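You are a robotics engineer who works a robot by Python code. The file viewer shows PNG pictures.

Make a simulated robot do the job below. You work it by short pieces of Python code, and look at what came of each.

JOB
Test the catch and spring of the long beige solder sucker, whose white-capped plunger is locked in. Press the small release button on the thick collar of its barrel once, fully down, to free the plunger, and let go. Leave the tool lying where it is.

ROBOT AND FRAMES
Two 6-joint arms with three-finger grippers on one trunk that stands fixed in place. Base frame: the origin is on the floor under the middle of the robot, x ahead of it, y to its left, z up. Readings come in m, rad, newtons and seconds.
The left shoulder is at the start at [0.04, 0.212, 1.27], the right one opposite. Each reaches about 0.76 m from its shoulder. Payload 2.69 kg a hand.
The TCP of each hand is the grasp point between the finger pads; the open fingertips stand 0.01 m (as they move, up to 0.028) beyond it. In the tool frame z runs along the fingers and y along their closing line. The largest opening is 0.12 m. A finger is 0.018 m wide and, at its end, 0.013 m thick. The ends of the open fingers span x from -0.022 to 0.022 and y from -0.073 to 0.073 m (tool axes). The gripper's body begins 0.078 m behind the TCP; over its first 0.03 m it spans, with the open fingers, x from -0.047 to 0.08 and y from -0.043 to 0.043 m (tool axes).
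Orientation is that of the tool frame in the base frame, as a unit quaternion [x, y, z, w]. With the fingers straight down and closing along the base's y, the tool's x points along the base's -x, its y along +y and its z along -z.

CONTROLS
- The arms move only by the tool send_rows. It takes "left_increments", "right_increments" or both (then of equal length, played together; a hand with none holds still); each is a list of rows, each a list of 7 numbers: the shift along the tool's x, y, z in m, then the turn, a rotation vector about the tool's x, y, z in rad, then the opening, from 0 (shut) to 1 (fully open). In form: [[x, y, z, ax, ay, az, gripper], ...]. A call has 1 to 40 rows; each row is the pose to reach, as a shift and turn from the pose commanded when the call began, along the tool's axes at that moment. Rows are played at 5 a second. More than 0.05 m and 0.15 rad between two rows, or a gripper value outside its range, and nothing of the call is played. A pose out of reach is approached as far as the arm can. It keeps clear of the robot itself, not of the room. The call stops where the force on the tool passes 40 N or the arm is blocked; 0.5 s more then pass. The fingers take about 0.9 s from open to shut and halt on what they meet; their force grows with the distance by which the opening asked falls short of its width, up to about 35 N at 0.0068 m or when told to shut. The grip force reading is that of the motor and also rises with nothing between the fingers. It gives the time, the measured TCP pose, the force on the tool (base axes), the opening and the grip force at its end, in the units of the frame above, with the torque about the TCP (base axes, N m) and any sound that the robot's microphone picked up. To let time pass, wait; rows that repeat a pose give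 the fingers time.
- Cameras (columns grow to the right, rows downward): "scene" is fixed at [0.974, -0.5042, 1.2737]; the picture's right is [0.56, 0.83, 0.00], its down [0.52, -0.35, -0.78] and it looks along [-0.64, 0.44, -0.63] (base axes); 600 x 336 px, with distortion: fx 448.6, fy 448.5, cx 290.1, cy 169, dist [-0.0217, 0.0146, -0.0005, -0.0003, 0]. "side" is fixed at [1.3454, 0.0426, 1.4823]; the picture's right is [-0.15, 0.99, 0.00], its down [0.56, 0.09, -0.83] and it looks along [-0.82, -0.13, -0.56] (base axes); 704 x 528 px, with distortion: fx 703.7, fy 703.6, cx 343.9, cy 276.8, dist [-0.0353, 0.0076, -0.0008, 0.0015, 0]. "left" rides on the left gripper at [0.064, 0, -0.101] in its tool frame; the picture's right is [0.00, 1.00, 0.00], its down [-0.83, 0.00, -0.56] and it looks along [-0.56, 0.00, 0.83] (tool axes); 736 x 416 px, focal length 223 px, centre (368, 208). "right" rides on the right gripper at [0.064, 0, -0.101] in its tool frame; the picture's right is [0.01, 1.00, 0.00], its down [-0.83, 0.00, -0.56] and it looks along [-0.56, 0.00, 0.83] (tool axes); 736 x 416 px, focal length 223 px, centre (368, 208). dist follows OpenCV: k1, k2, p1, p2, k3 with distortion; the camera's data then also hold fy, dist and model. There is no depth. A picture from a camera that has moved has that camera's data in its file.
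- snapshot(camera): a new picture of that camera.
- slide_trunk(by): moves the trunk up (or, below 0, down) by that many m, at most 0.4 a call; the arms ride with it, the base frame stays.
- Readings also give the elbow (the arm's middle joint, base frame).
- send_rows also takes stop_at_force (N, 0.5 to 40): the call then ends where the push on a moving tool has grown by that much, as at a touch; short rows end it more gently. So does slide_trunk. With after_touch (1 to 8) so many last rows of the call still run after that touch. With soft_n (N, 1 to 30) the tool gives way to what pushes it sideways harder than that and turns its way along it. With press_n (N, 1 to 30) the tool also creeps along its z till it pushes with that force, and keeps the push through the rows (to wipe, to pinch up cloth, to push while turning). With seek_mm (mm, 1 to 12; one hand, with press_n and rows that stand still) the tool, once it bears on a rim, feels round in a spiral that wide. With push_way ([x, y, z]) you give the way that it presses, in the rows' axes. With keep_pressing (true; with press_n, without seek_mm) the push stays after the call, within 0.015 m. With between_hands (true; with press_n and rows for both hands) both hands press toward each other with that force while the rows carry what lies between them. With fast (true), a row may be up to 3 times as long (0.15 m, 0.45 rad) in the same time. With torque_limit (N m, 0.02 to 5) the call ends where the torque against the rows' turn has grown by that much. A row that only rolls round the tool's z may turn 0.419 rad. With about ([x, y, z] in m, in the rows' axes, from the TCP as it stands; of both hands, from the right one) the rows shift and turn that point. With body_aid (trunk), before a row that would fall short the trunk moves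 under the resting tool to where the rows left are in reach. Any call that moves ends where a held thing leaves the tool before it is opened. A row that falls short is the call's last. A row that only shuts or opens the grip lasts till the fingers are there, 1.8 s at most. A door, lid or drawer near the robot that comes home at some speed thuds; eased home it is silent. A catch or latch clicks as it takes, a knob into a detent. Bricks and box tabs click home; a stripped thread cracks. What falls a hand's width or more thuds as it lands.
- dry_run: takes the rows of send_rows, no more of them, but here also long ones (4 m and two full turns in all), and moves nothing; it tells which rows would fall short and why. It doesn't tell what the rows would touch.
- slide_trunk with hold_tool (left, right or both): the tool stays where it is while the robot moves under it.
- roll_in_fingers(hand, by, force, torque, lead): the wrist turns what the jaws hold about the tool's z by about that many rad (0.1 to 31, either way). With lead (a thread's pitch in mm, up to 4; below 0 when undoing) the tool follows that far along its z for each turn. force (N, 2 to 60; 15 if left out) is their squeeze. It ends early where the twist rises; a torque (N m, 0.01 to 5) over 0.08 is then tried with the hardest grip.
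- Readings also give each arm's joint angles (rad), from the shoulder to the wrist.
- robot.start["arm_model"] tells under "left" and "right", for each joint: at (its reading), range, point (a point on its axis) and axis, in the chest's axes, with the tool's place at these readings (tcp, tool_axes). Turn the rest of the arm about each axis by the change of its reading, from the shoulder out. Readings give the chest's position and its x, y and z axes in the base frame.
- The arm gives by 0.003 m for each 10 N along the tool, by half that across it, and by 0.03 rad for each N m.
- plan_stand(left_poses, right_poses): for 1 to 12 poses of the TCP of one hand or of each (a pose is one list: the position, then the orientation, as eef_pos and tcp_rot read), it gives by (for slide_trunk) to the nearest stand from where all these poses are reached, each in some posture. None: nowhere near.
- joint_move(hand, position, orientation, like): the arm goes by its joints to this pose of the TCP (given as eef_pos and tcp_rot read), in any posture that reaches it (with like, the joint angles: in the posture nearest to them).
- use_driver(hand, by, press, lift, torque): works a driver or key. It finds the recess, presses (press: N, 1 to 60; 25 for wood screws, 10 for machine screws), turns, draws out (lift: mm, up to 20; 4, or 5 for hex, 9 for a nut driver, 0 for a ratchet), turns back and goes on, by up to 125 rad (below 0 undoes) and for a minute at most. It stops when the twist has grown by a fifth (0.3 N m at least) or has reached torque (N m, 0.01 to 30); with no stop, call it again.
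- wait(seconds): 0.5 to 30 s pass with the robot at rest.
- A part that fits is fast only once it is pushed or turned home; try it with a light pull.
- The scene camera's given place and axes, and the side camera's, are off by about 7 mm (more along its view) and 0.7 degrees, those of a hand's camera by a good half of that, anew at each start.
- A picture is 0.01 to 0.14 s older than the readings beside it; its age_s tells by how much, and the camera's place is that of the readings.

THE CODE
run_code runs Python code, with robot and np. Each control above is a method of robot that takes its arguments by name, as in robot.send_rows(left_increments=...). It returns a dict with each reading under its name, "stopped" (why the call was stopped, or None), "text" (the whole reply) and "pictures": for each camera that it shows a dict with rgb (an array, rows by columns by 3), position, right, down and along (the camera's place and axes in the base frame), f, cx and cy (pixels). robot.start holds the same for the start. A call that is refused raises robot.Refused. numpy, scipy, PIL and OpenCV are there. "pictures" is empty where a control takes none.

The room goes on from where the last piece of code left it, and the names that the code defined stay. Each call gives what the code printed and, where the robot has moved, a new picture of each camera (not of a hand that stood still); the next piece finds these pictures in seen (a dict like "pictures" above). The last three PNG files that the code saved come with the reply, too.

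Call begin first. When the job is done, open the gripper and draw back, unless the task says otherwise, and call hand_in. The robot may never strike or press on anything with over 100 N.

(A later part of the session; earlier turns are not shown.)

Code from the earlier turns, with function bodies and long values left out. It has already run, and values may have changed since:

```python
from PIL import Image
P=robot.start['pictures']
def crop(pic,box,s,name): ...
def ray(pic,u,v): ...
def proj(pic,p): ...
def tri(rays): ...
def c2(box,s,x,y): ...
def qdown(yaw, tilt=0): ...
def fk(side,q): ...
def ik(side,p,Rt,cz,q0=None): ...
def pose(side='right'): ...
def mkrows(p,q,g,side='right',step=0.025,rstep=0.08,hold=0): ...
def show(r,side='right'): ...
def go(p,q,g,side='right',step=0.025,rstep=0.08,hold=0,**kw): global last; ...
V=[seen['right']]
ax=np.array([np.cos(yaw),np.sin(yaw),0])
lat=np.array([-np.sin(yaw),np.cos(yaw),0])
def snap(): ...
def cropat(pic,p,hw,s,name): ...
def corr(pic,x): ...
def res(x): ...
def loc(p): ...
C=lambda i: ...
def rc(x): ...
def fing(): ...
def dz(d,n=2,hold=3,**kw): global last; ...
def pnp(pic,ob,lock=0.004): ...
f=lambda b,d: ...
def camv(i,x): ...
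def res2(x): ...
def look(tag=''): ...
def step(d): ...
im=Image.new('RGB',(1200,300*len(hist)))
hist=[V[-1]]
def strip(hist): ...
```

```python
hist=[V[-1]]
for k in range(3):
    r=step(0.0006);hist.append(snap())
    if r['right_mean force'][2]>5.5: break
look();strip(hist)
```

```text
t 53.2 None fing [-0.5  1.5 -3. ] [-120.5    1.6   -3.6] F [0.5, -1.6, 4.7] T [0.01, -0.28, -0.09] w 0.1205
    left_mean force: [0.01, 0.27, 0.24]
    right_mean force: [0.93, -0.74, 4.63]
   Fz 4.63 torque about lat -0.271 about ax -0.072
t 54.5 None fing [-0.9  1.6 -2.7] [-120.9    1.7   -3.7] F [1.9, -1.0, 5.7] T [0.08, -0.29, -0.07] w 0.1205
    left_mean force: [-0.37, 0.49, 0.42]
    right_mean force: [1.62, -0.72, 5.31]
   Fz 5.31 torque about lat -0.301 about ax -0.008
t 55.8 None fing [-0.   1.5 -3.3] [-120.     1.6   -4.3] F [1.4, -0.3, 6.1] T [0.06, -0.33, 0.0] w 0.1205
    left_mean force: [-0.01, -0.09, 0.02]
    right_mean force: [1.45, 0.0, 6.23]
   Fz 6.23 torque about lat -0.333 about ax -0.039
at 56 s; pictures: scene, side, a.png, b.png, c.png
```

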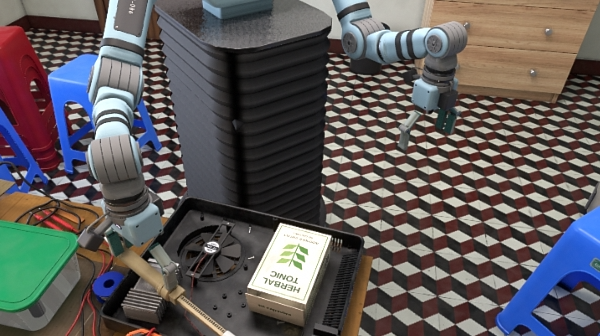

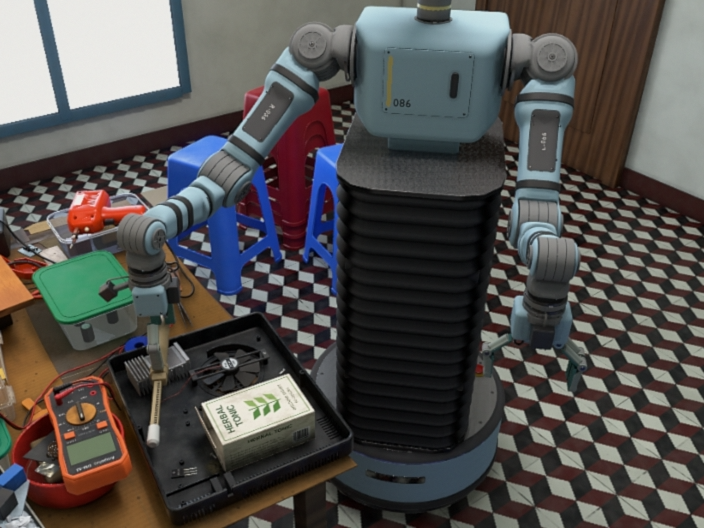

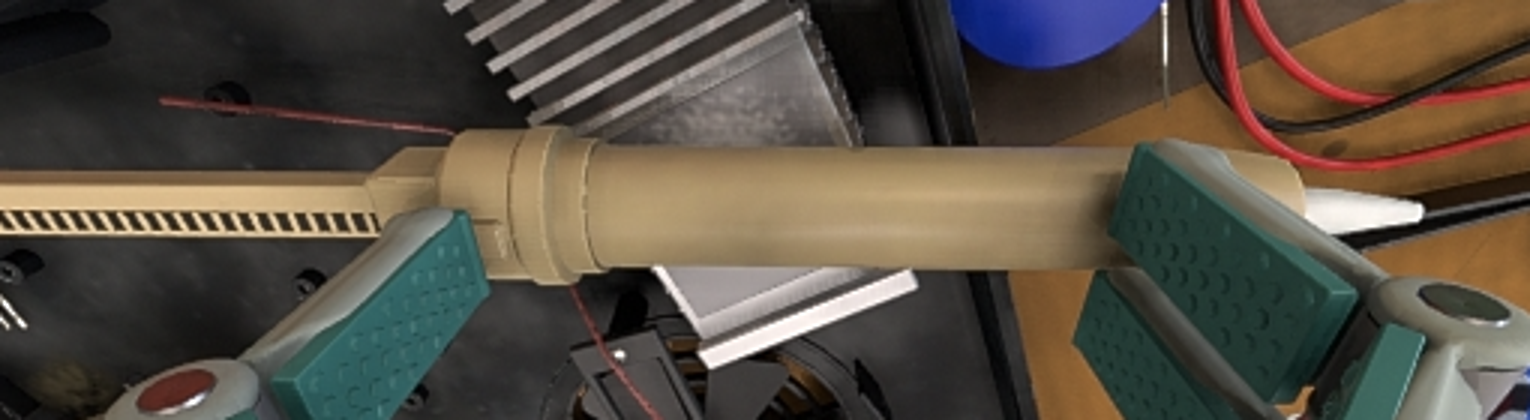

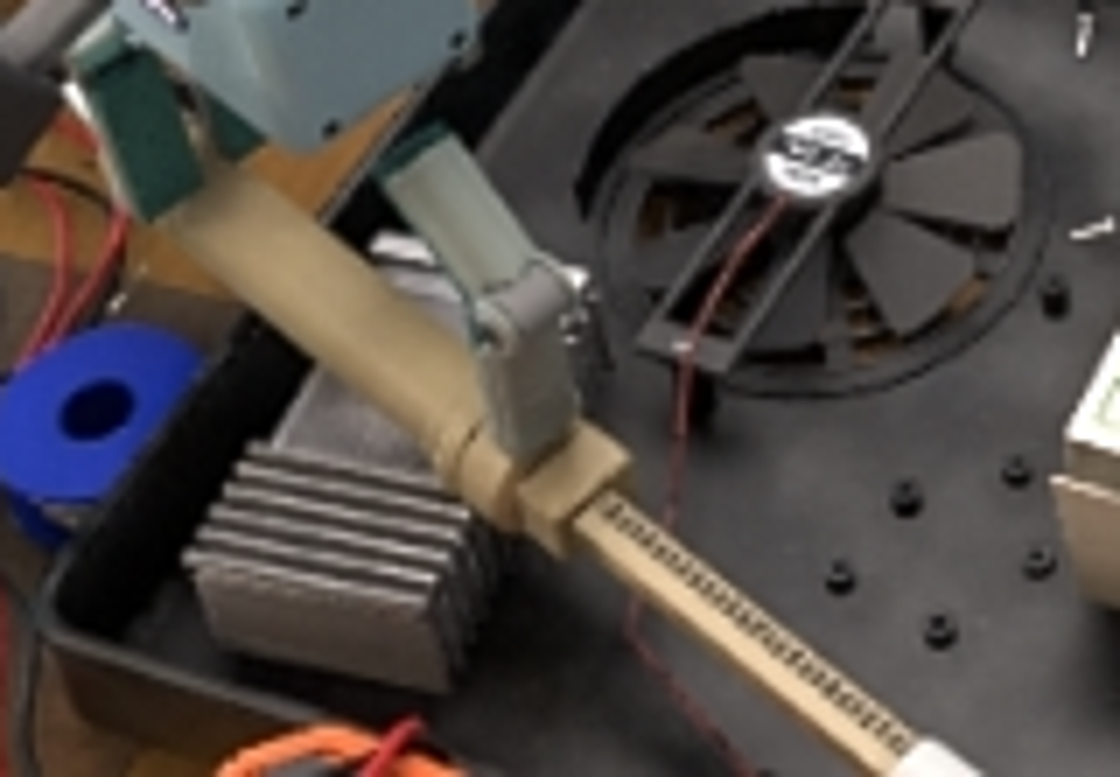

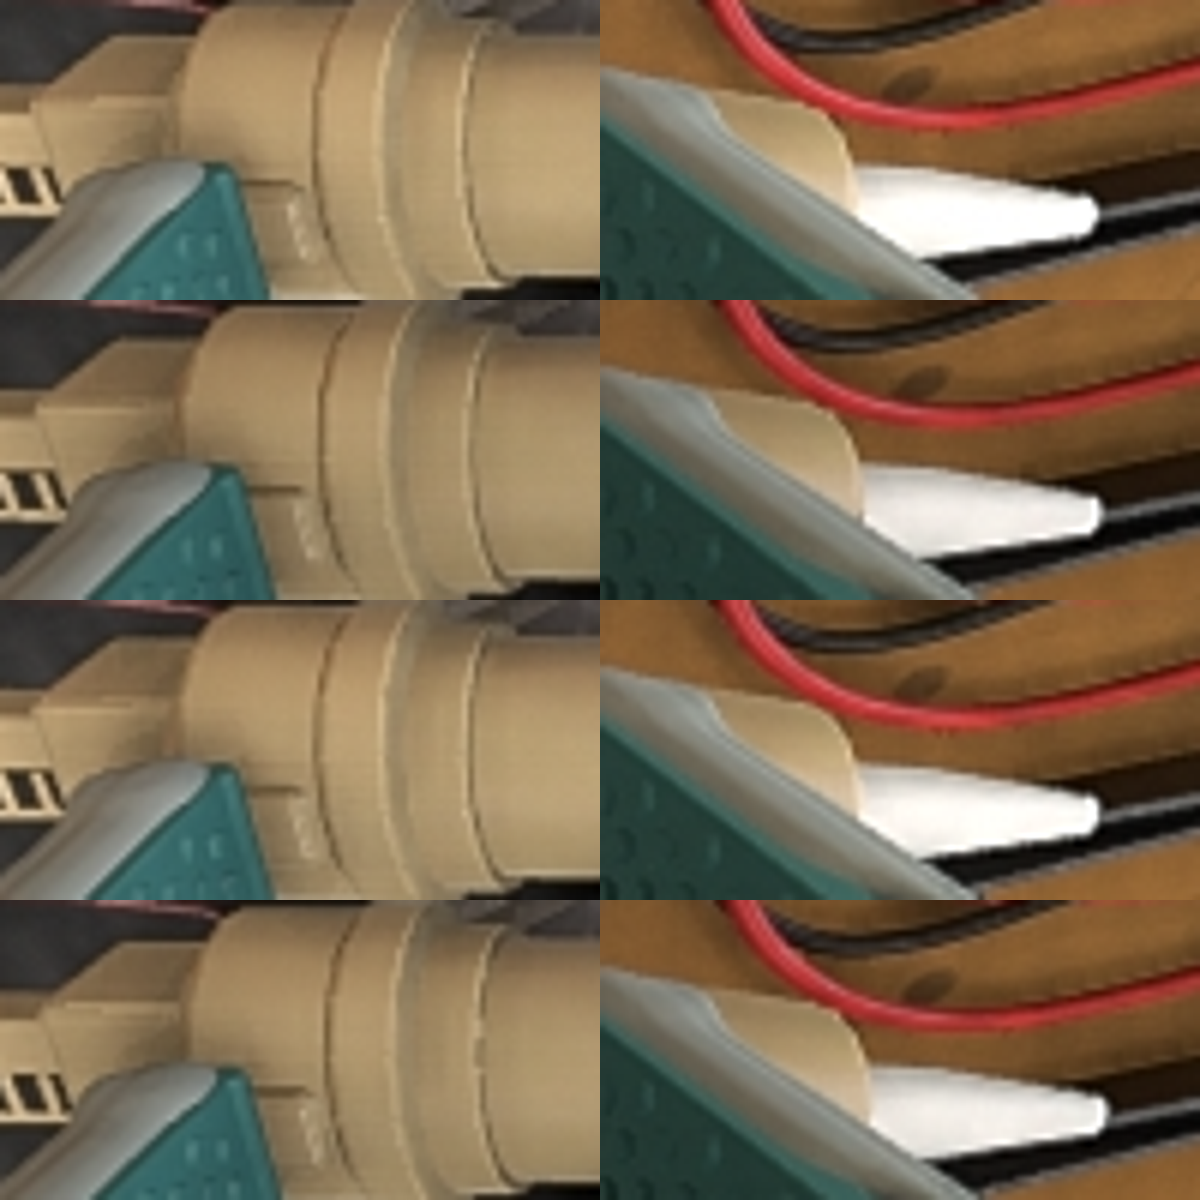

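```python
r=dz(-0.006,n=12,hold=3);hist=[snap()]
r=dz(-0.005,n=10,hold=3);hist.append(snap())
look();strip(hist)
```

```text
t 58.9 None fing [-1.8  1.4  0.2] [-121.8    1.     0.6] F [0.7, -0.4, 1.8] T [0.01, -0.07, 0.02] w 0.1201
    left_mean force: [0.13, -0.07, 0.27]
    right_mean force: [-0.46, 0.44, 1.18]
t 61.8 None fing [1.8 0.8 3.3] [-118.2    0.4    3.9] F [-0.2, -0.9, -0.4] T [0.05, 0.02, -0.02] w 0.1201
    left_mean force: [0.13, 0.35, 0.29]
    right_mean force: [-0.08, 0.05, -0.21]
at 62 s; pictures: scene, right, side, a.png, b.png, c.png
```

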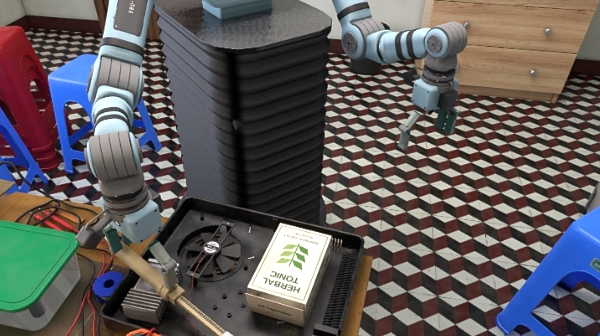

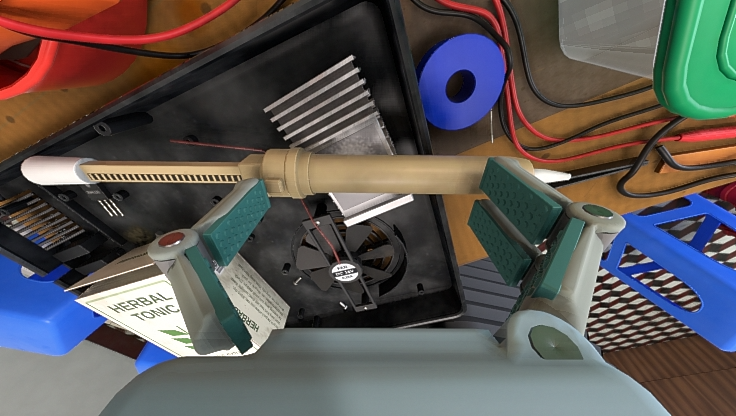

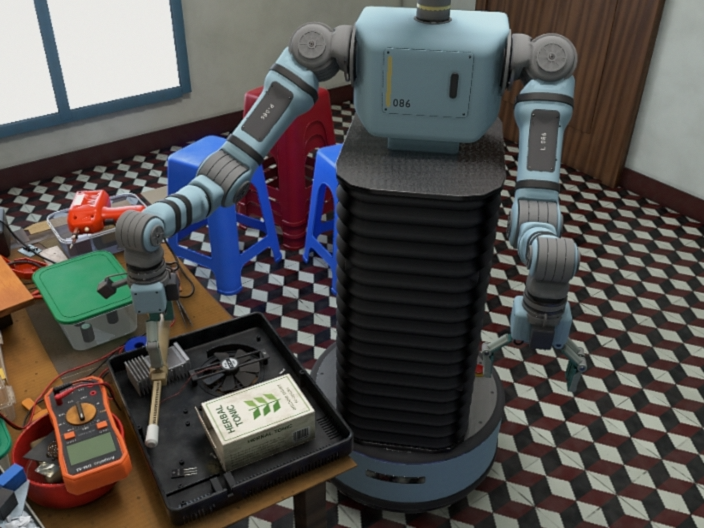

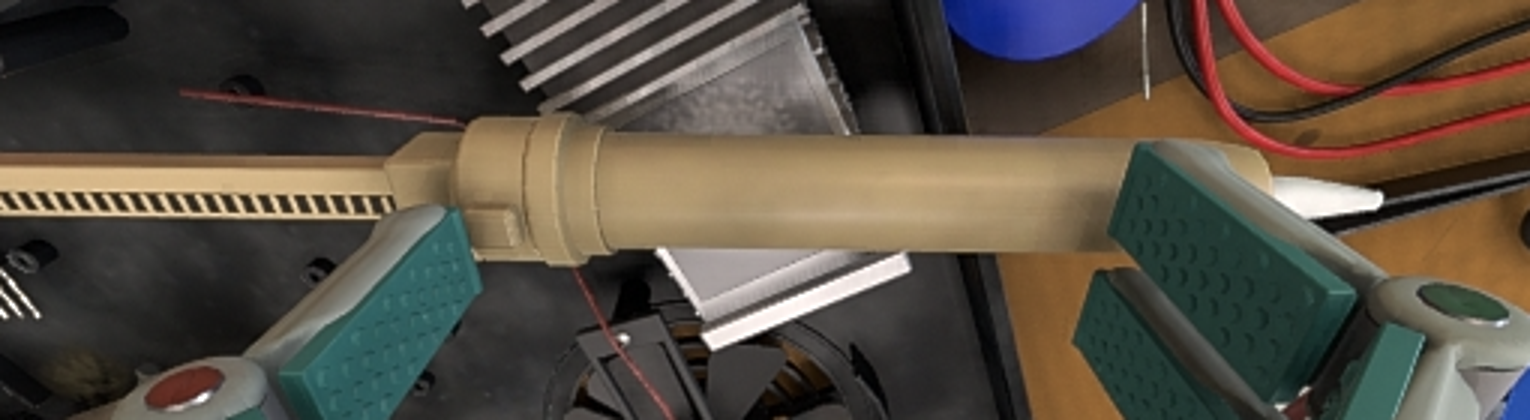

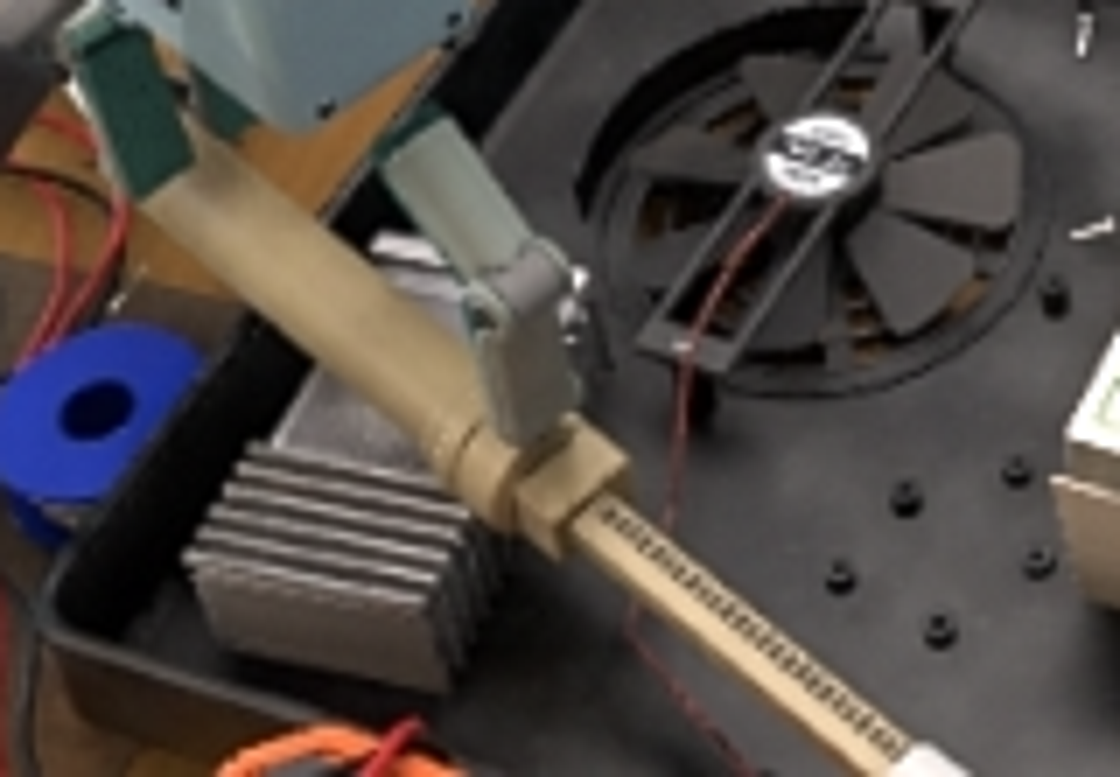

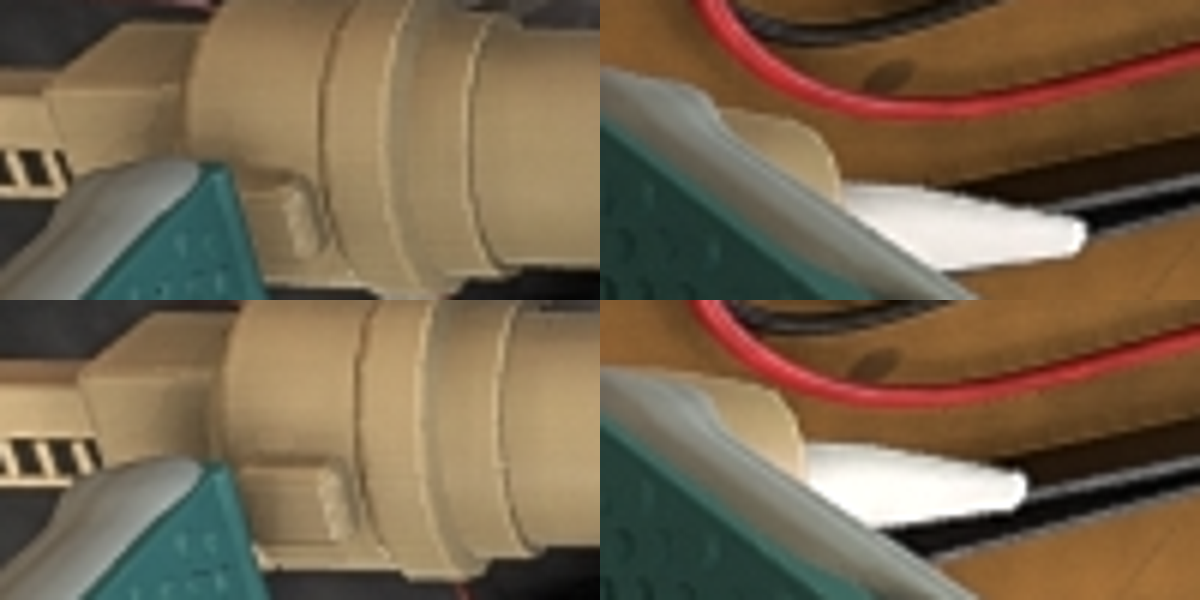

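```python
r=dz(-0.04,n=8,hold=1)
last=robot.slide_trunk(by=0.15);show(last)
last=robot.wait(seconds=3);print([l for l in last['text'].splitlines() if 'heard' in l])
sc=robot.snapshot(camera='scene')['pictures']['scene'];sd=robot.snapshot(camera='side')['pictures']['side'];snap()
def pair(a,b,box,s,name):
    w,h=(box[2]-box[0])*s,(box[3]-box[1])*s;im=Image.new('RGB',(2*w,h))
    for i,p in enumerate((a,b)): im.paste(Image.fromarray(p['rgb']).crop(box).resize((w,h),Image.BICUBIC),(i*w,0))
    im.save(name)
pair(P['scene'],sc,(85,220,255,336),4,'a.png');pair(P['side'],sd,(90,290,240,470),5,'b.png')
```

```text
t 63.8 None fing [ 0.5  0.6 45.7] [-119.5    0.2   46.1] F [0.7, 1.0, -0.4] T [0.0, 0.03, 0.0] w 0.1201
t 66.2 stopped None pos [0.4307, -0.4293, 0.8711] rot [0.805, -0.593, 0.0, 0.002] F [1.0, -0.3, 0.0] T [0.02, 0.0, 0.0] w 0.1201 q [0.606, 0.567, 0.0, 1.215, 0.476, -1.869, -2.068] chest [-0.0002, -0.0001, 1.233]
[]
at 69 s; pictures: scene, right, left, side, a.png, b.png
```

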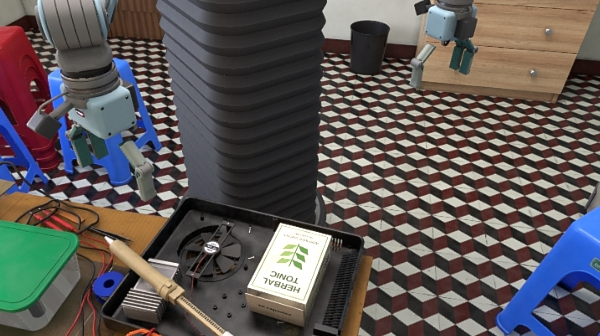

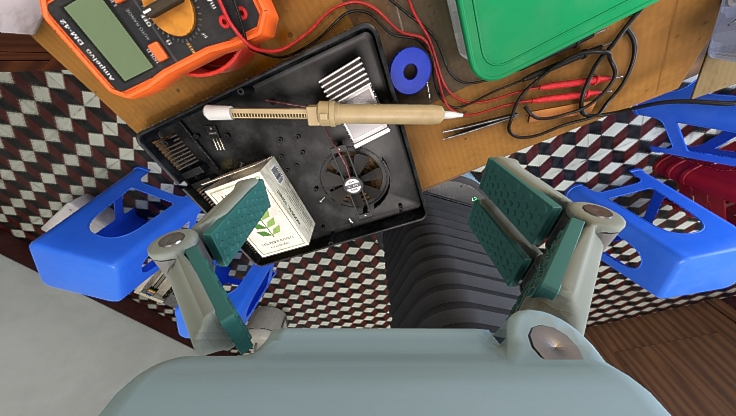

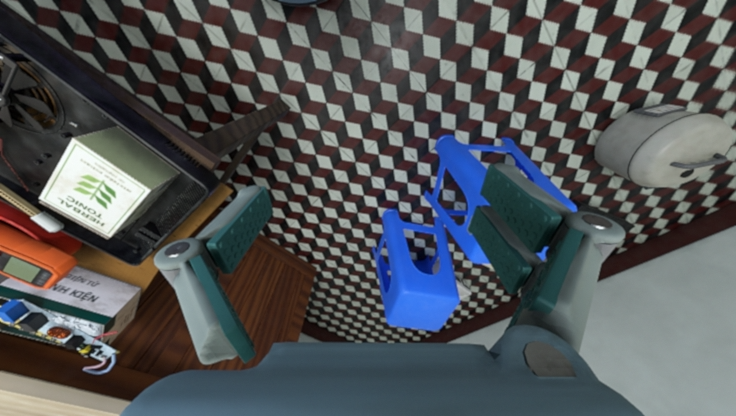

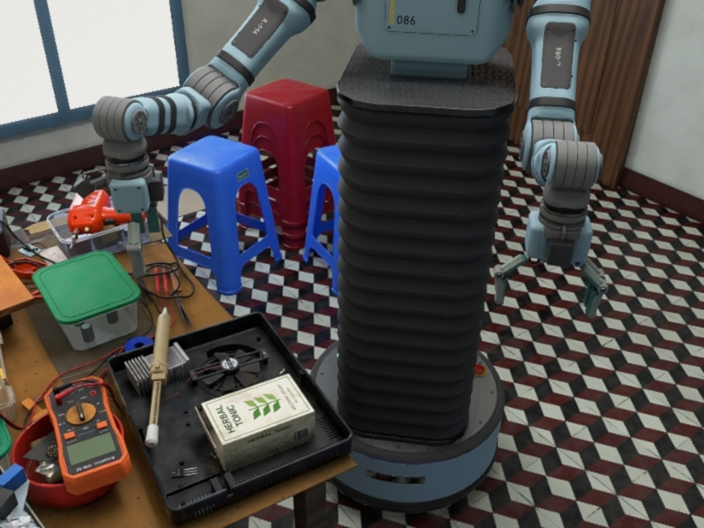

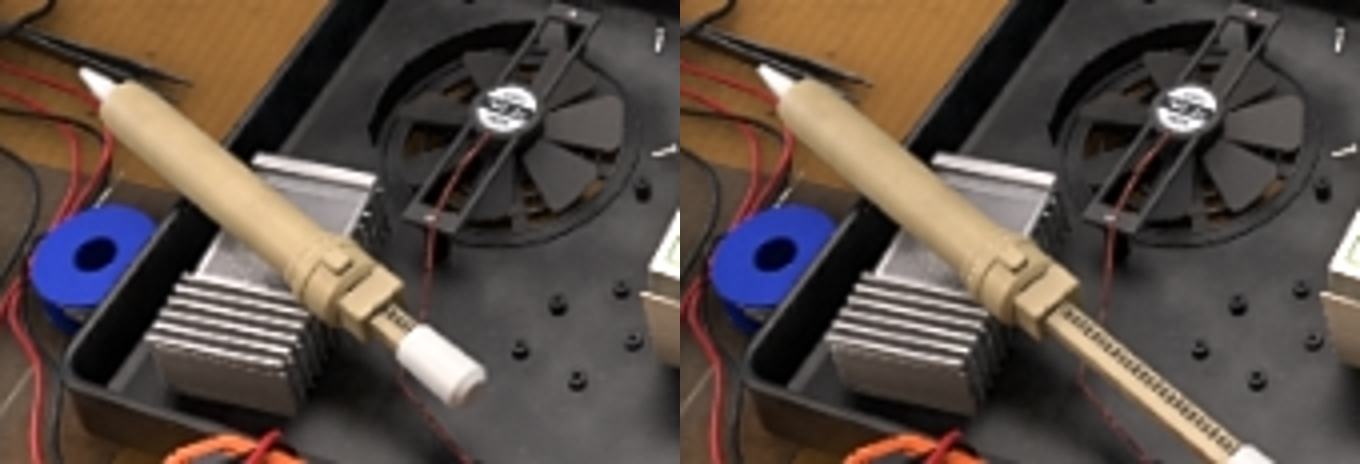

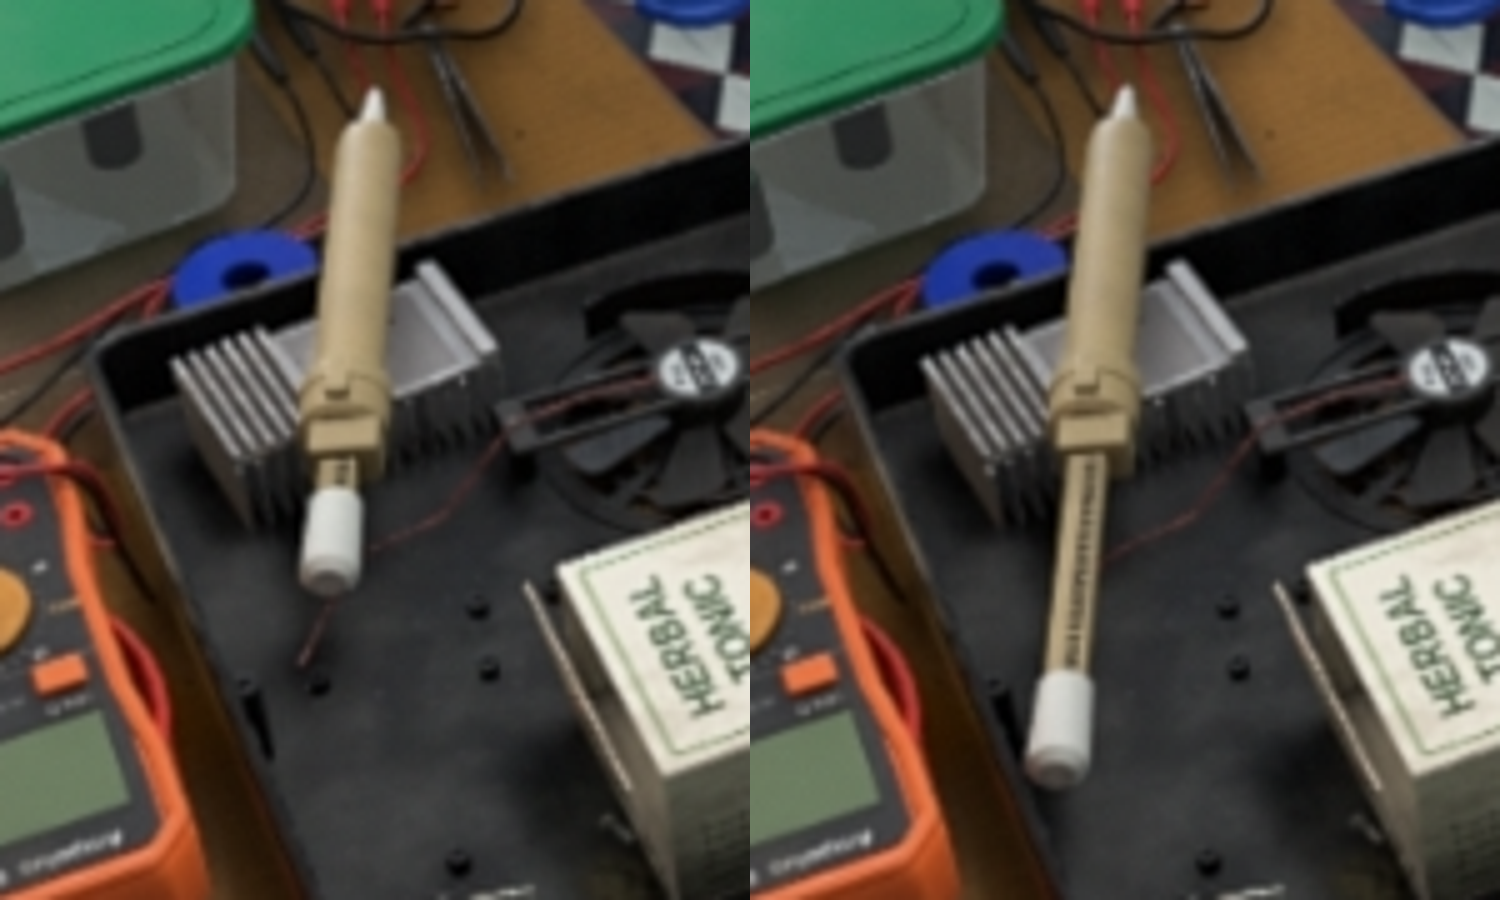

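Request:
hand_in()

```text
Handed in.
```

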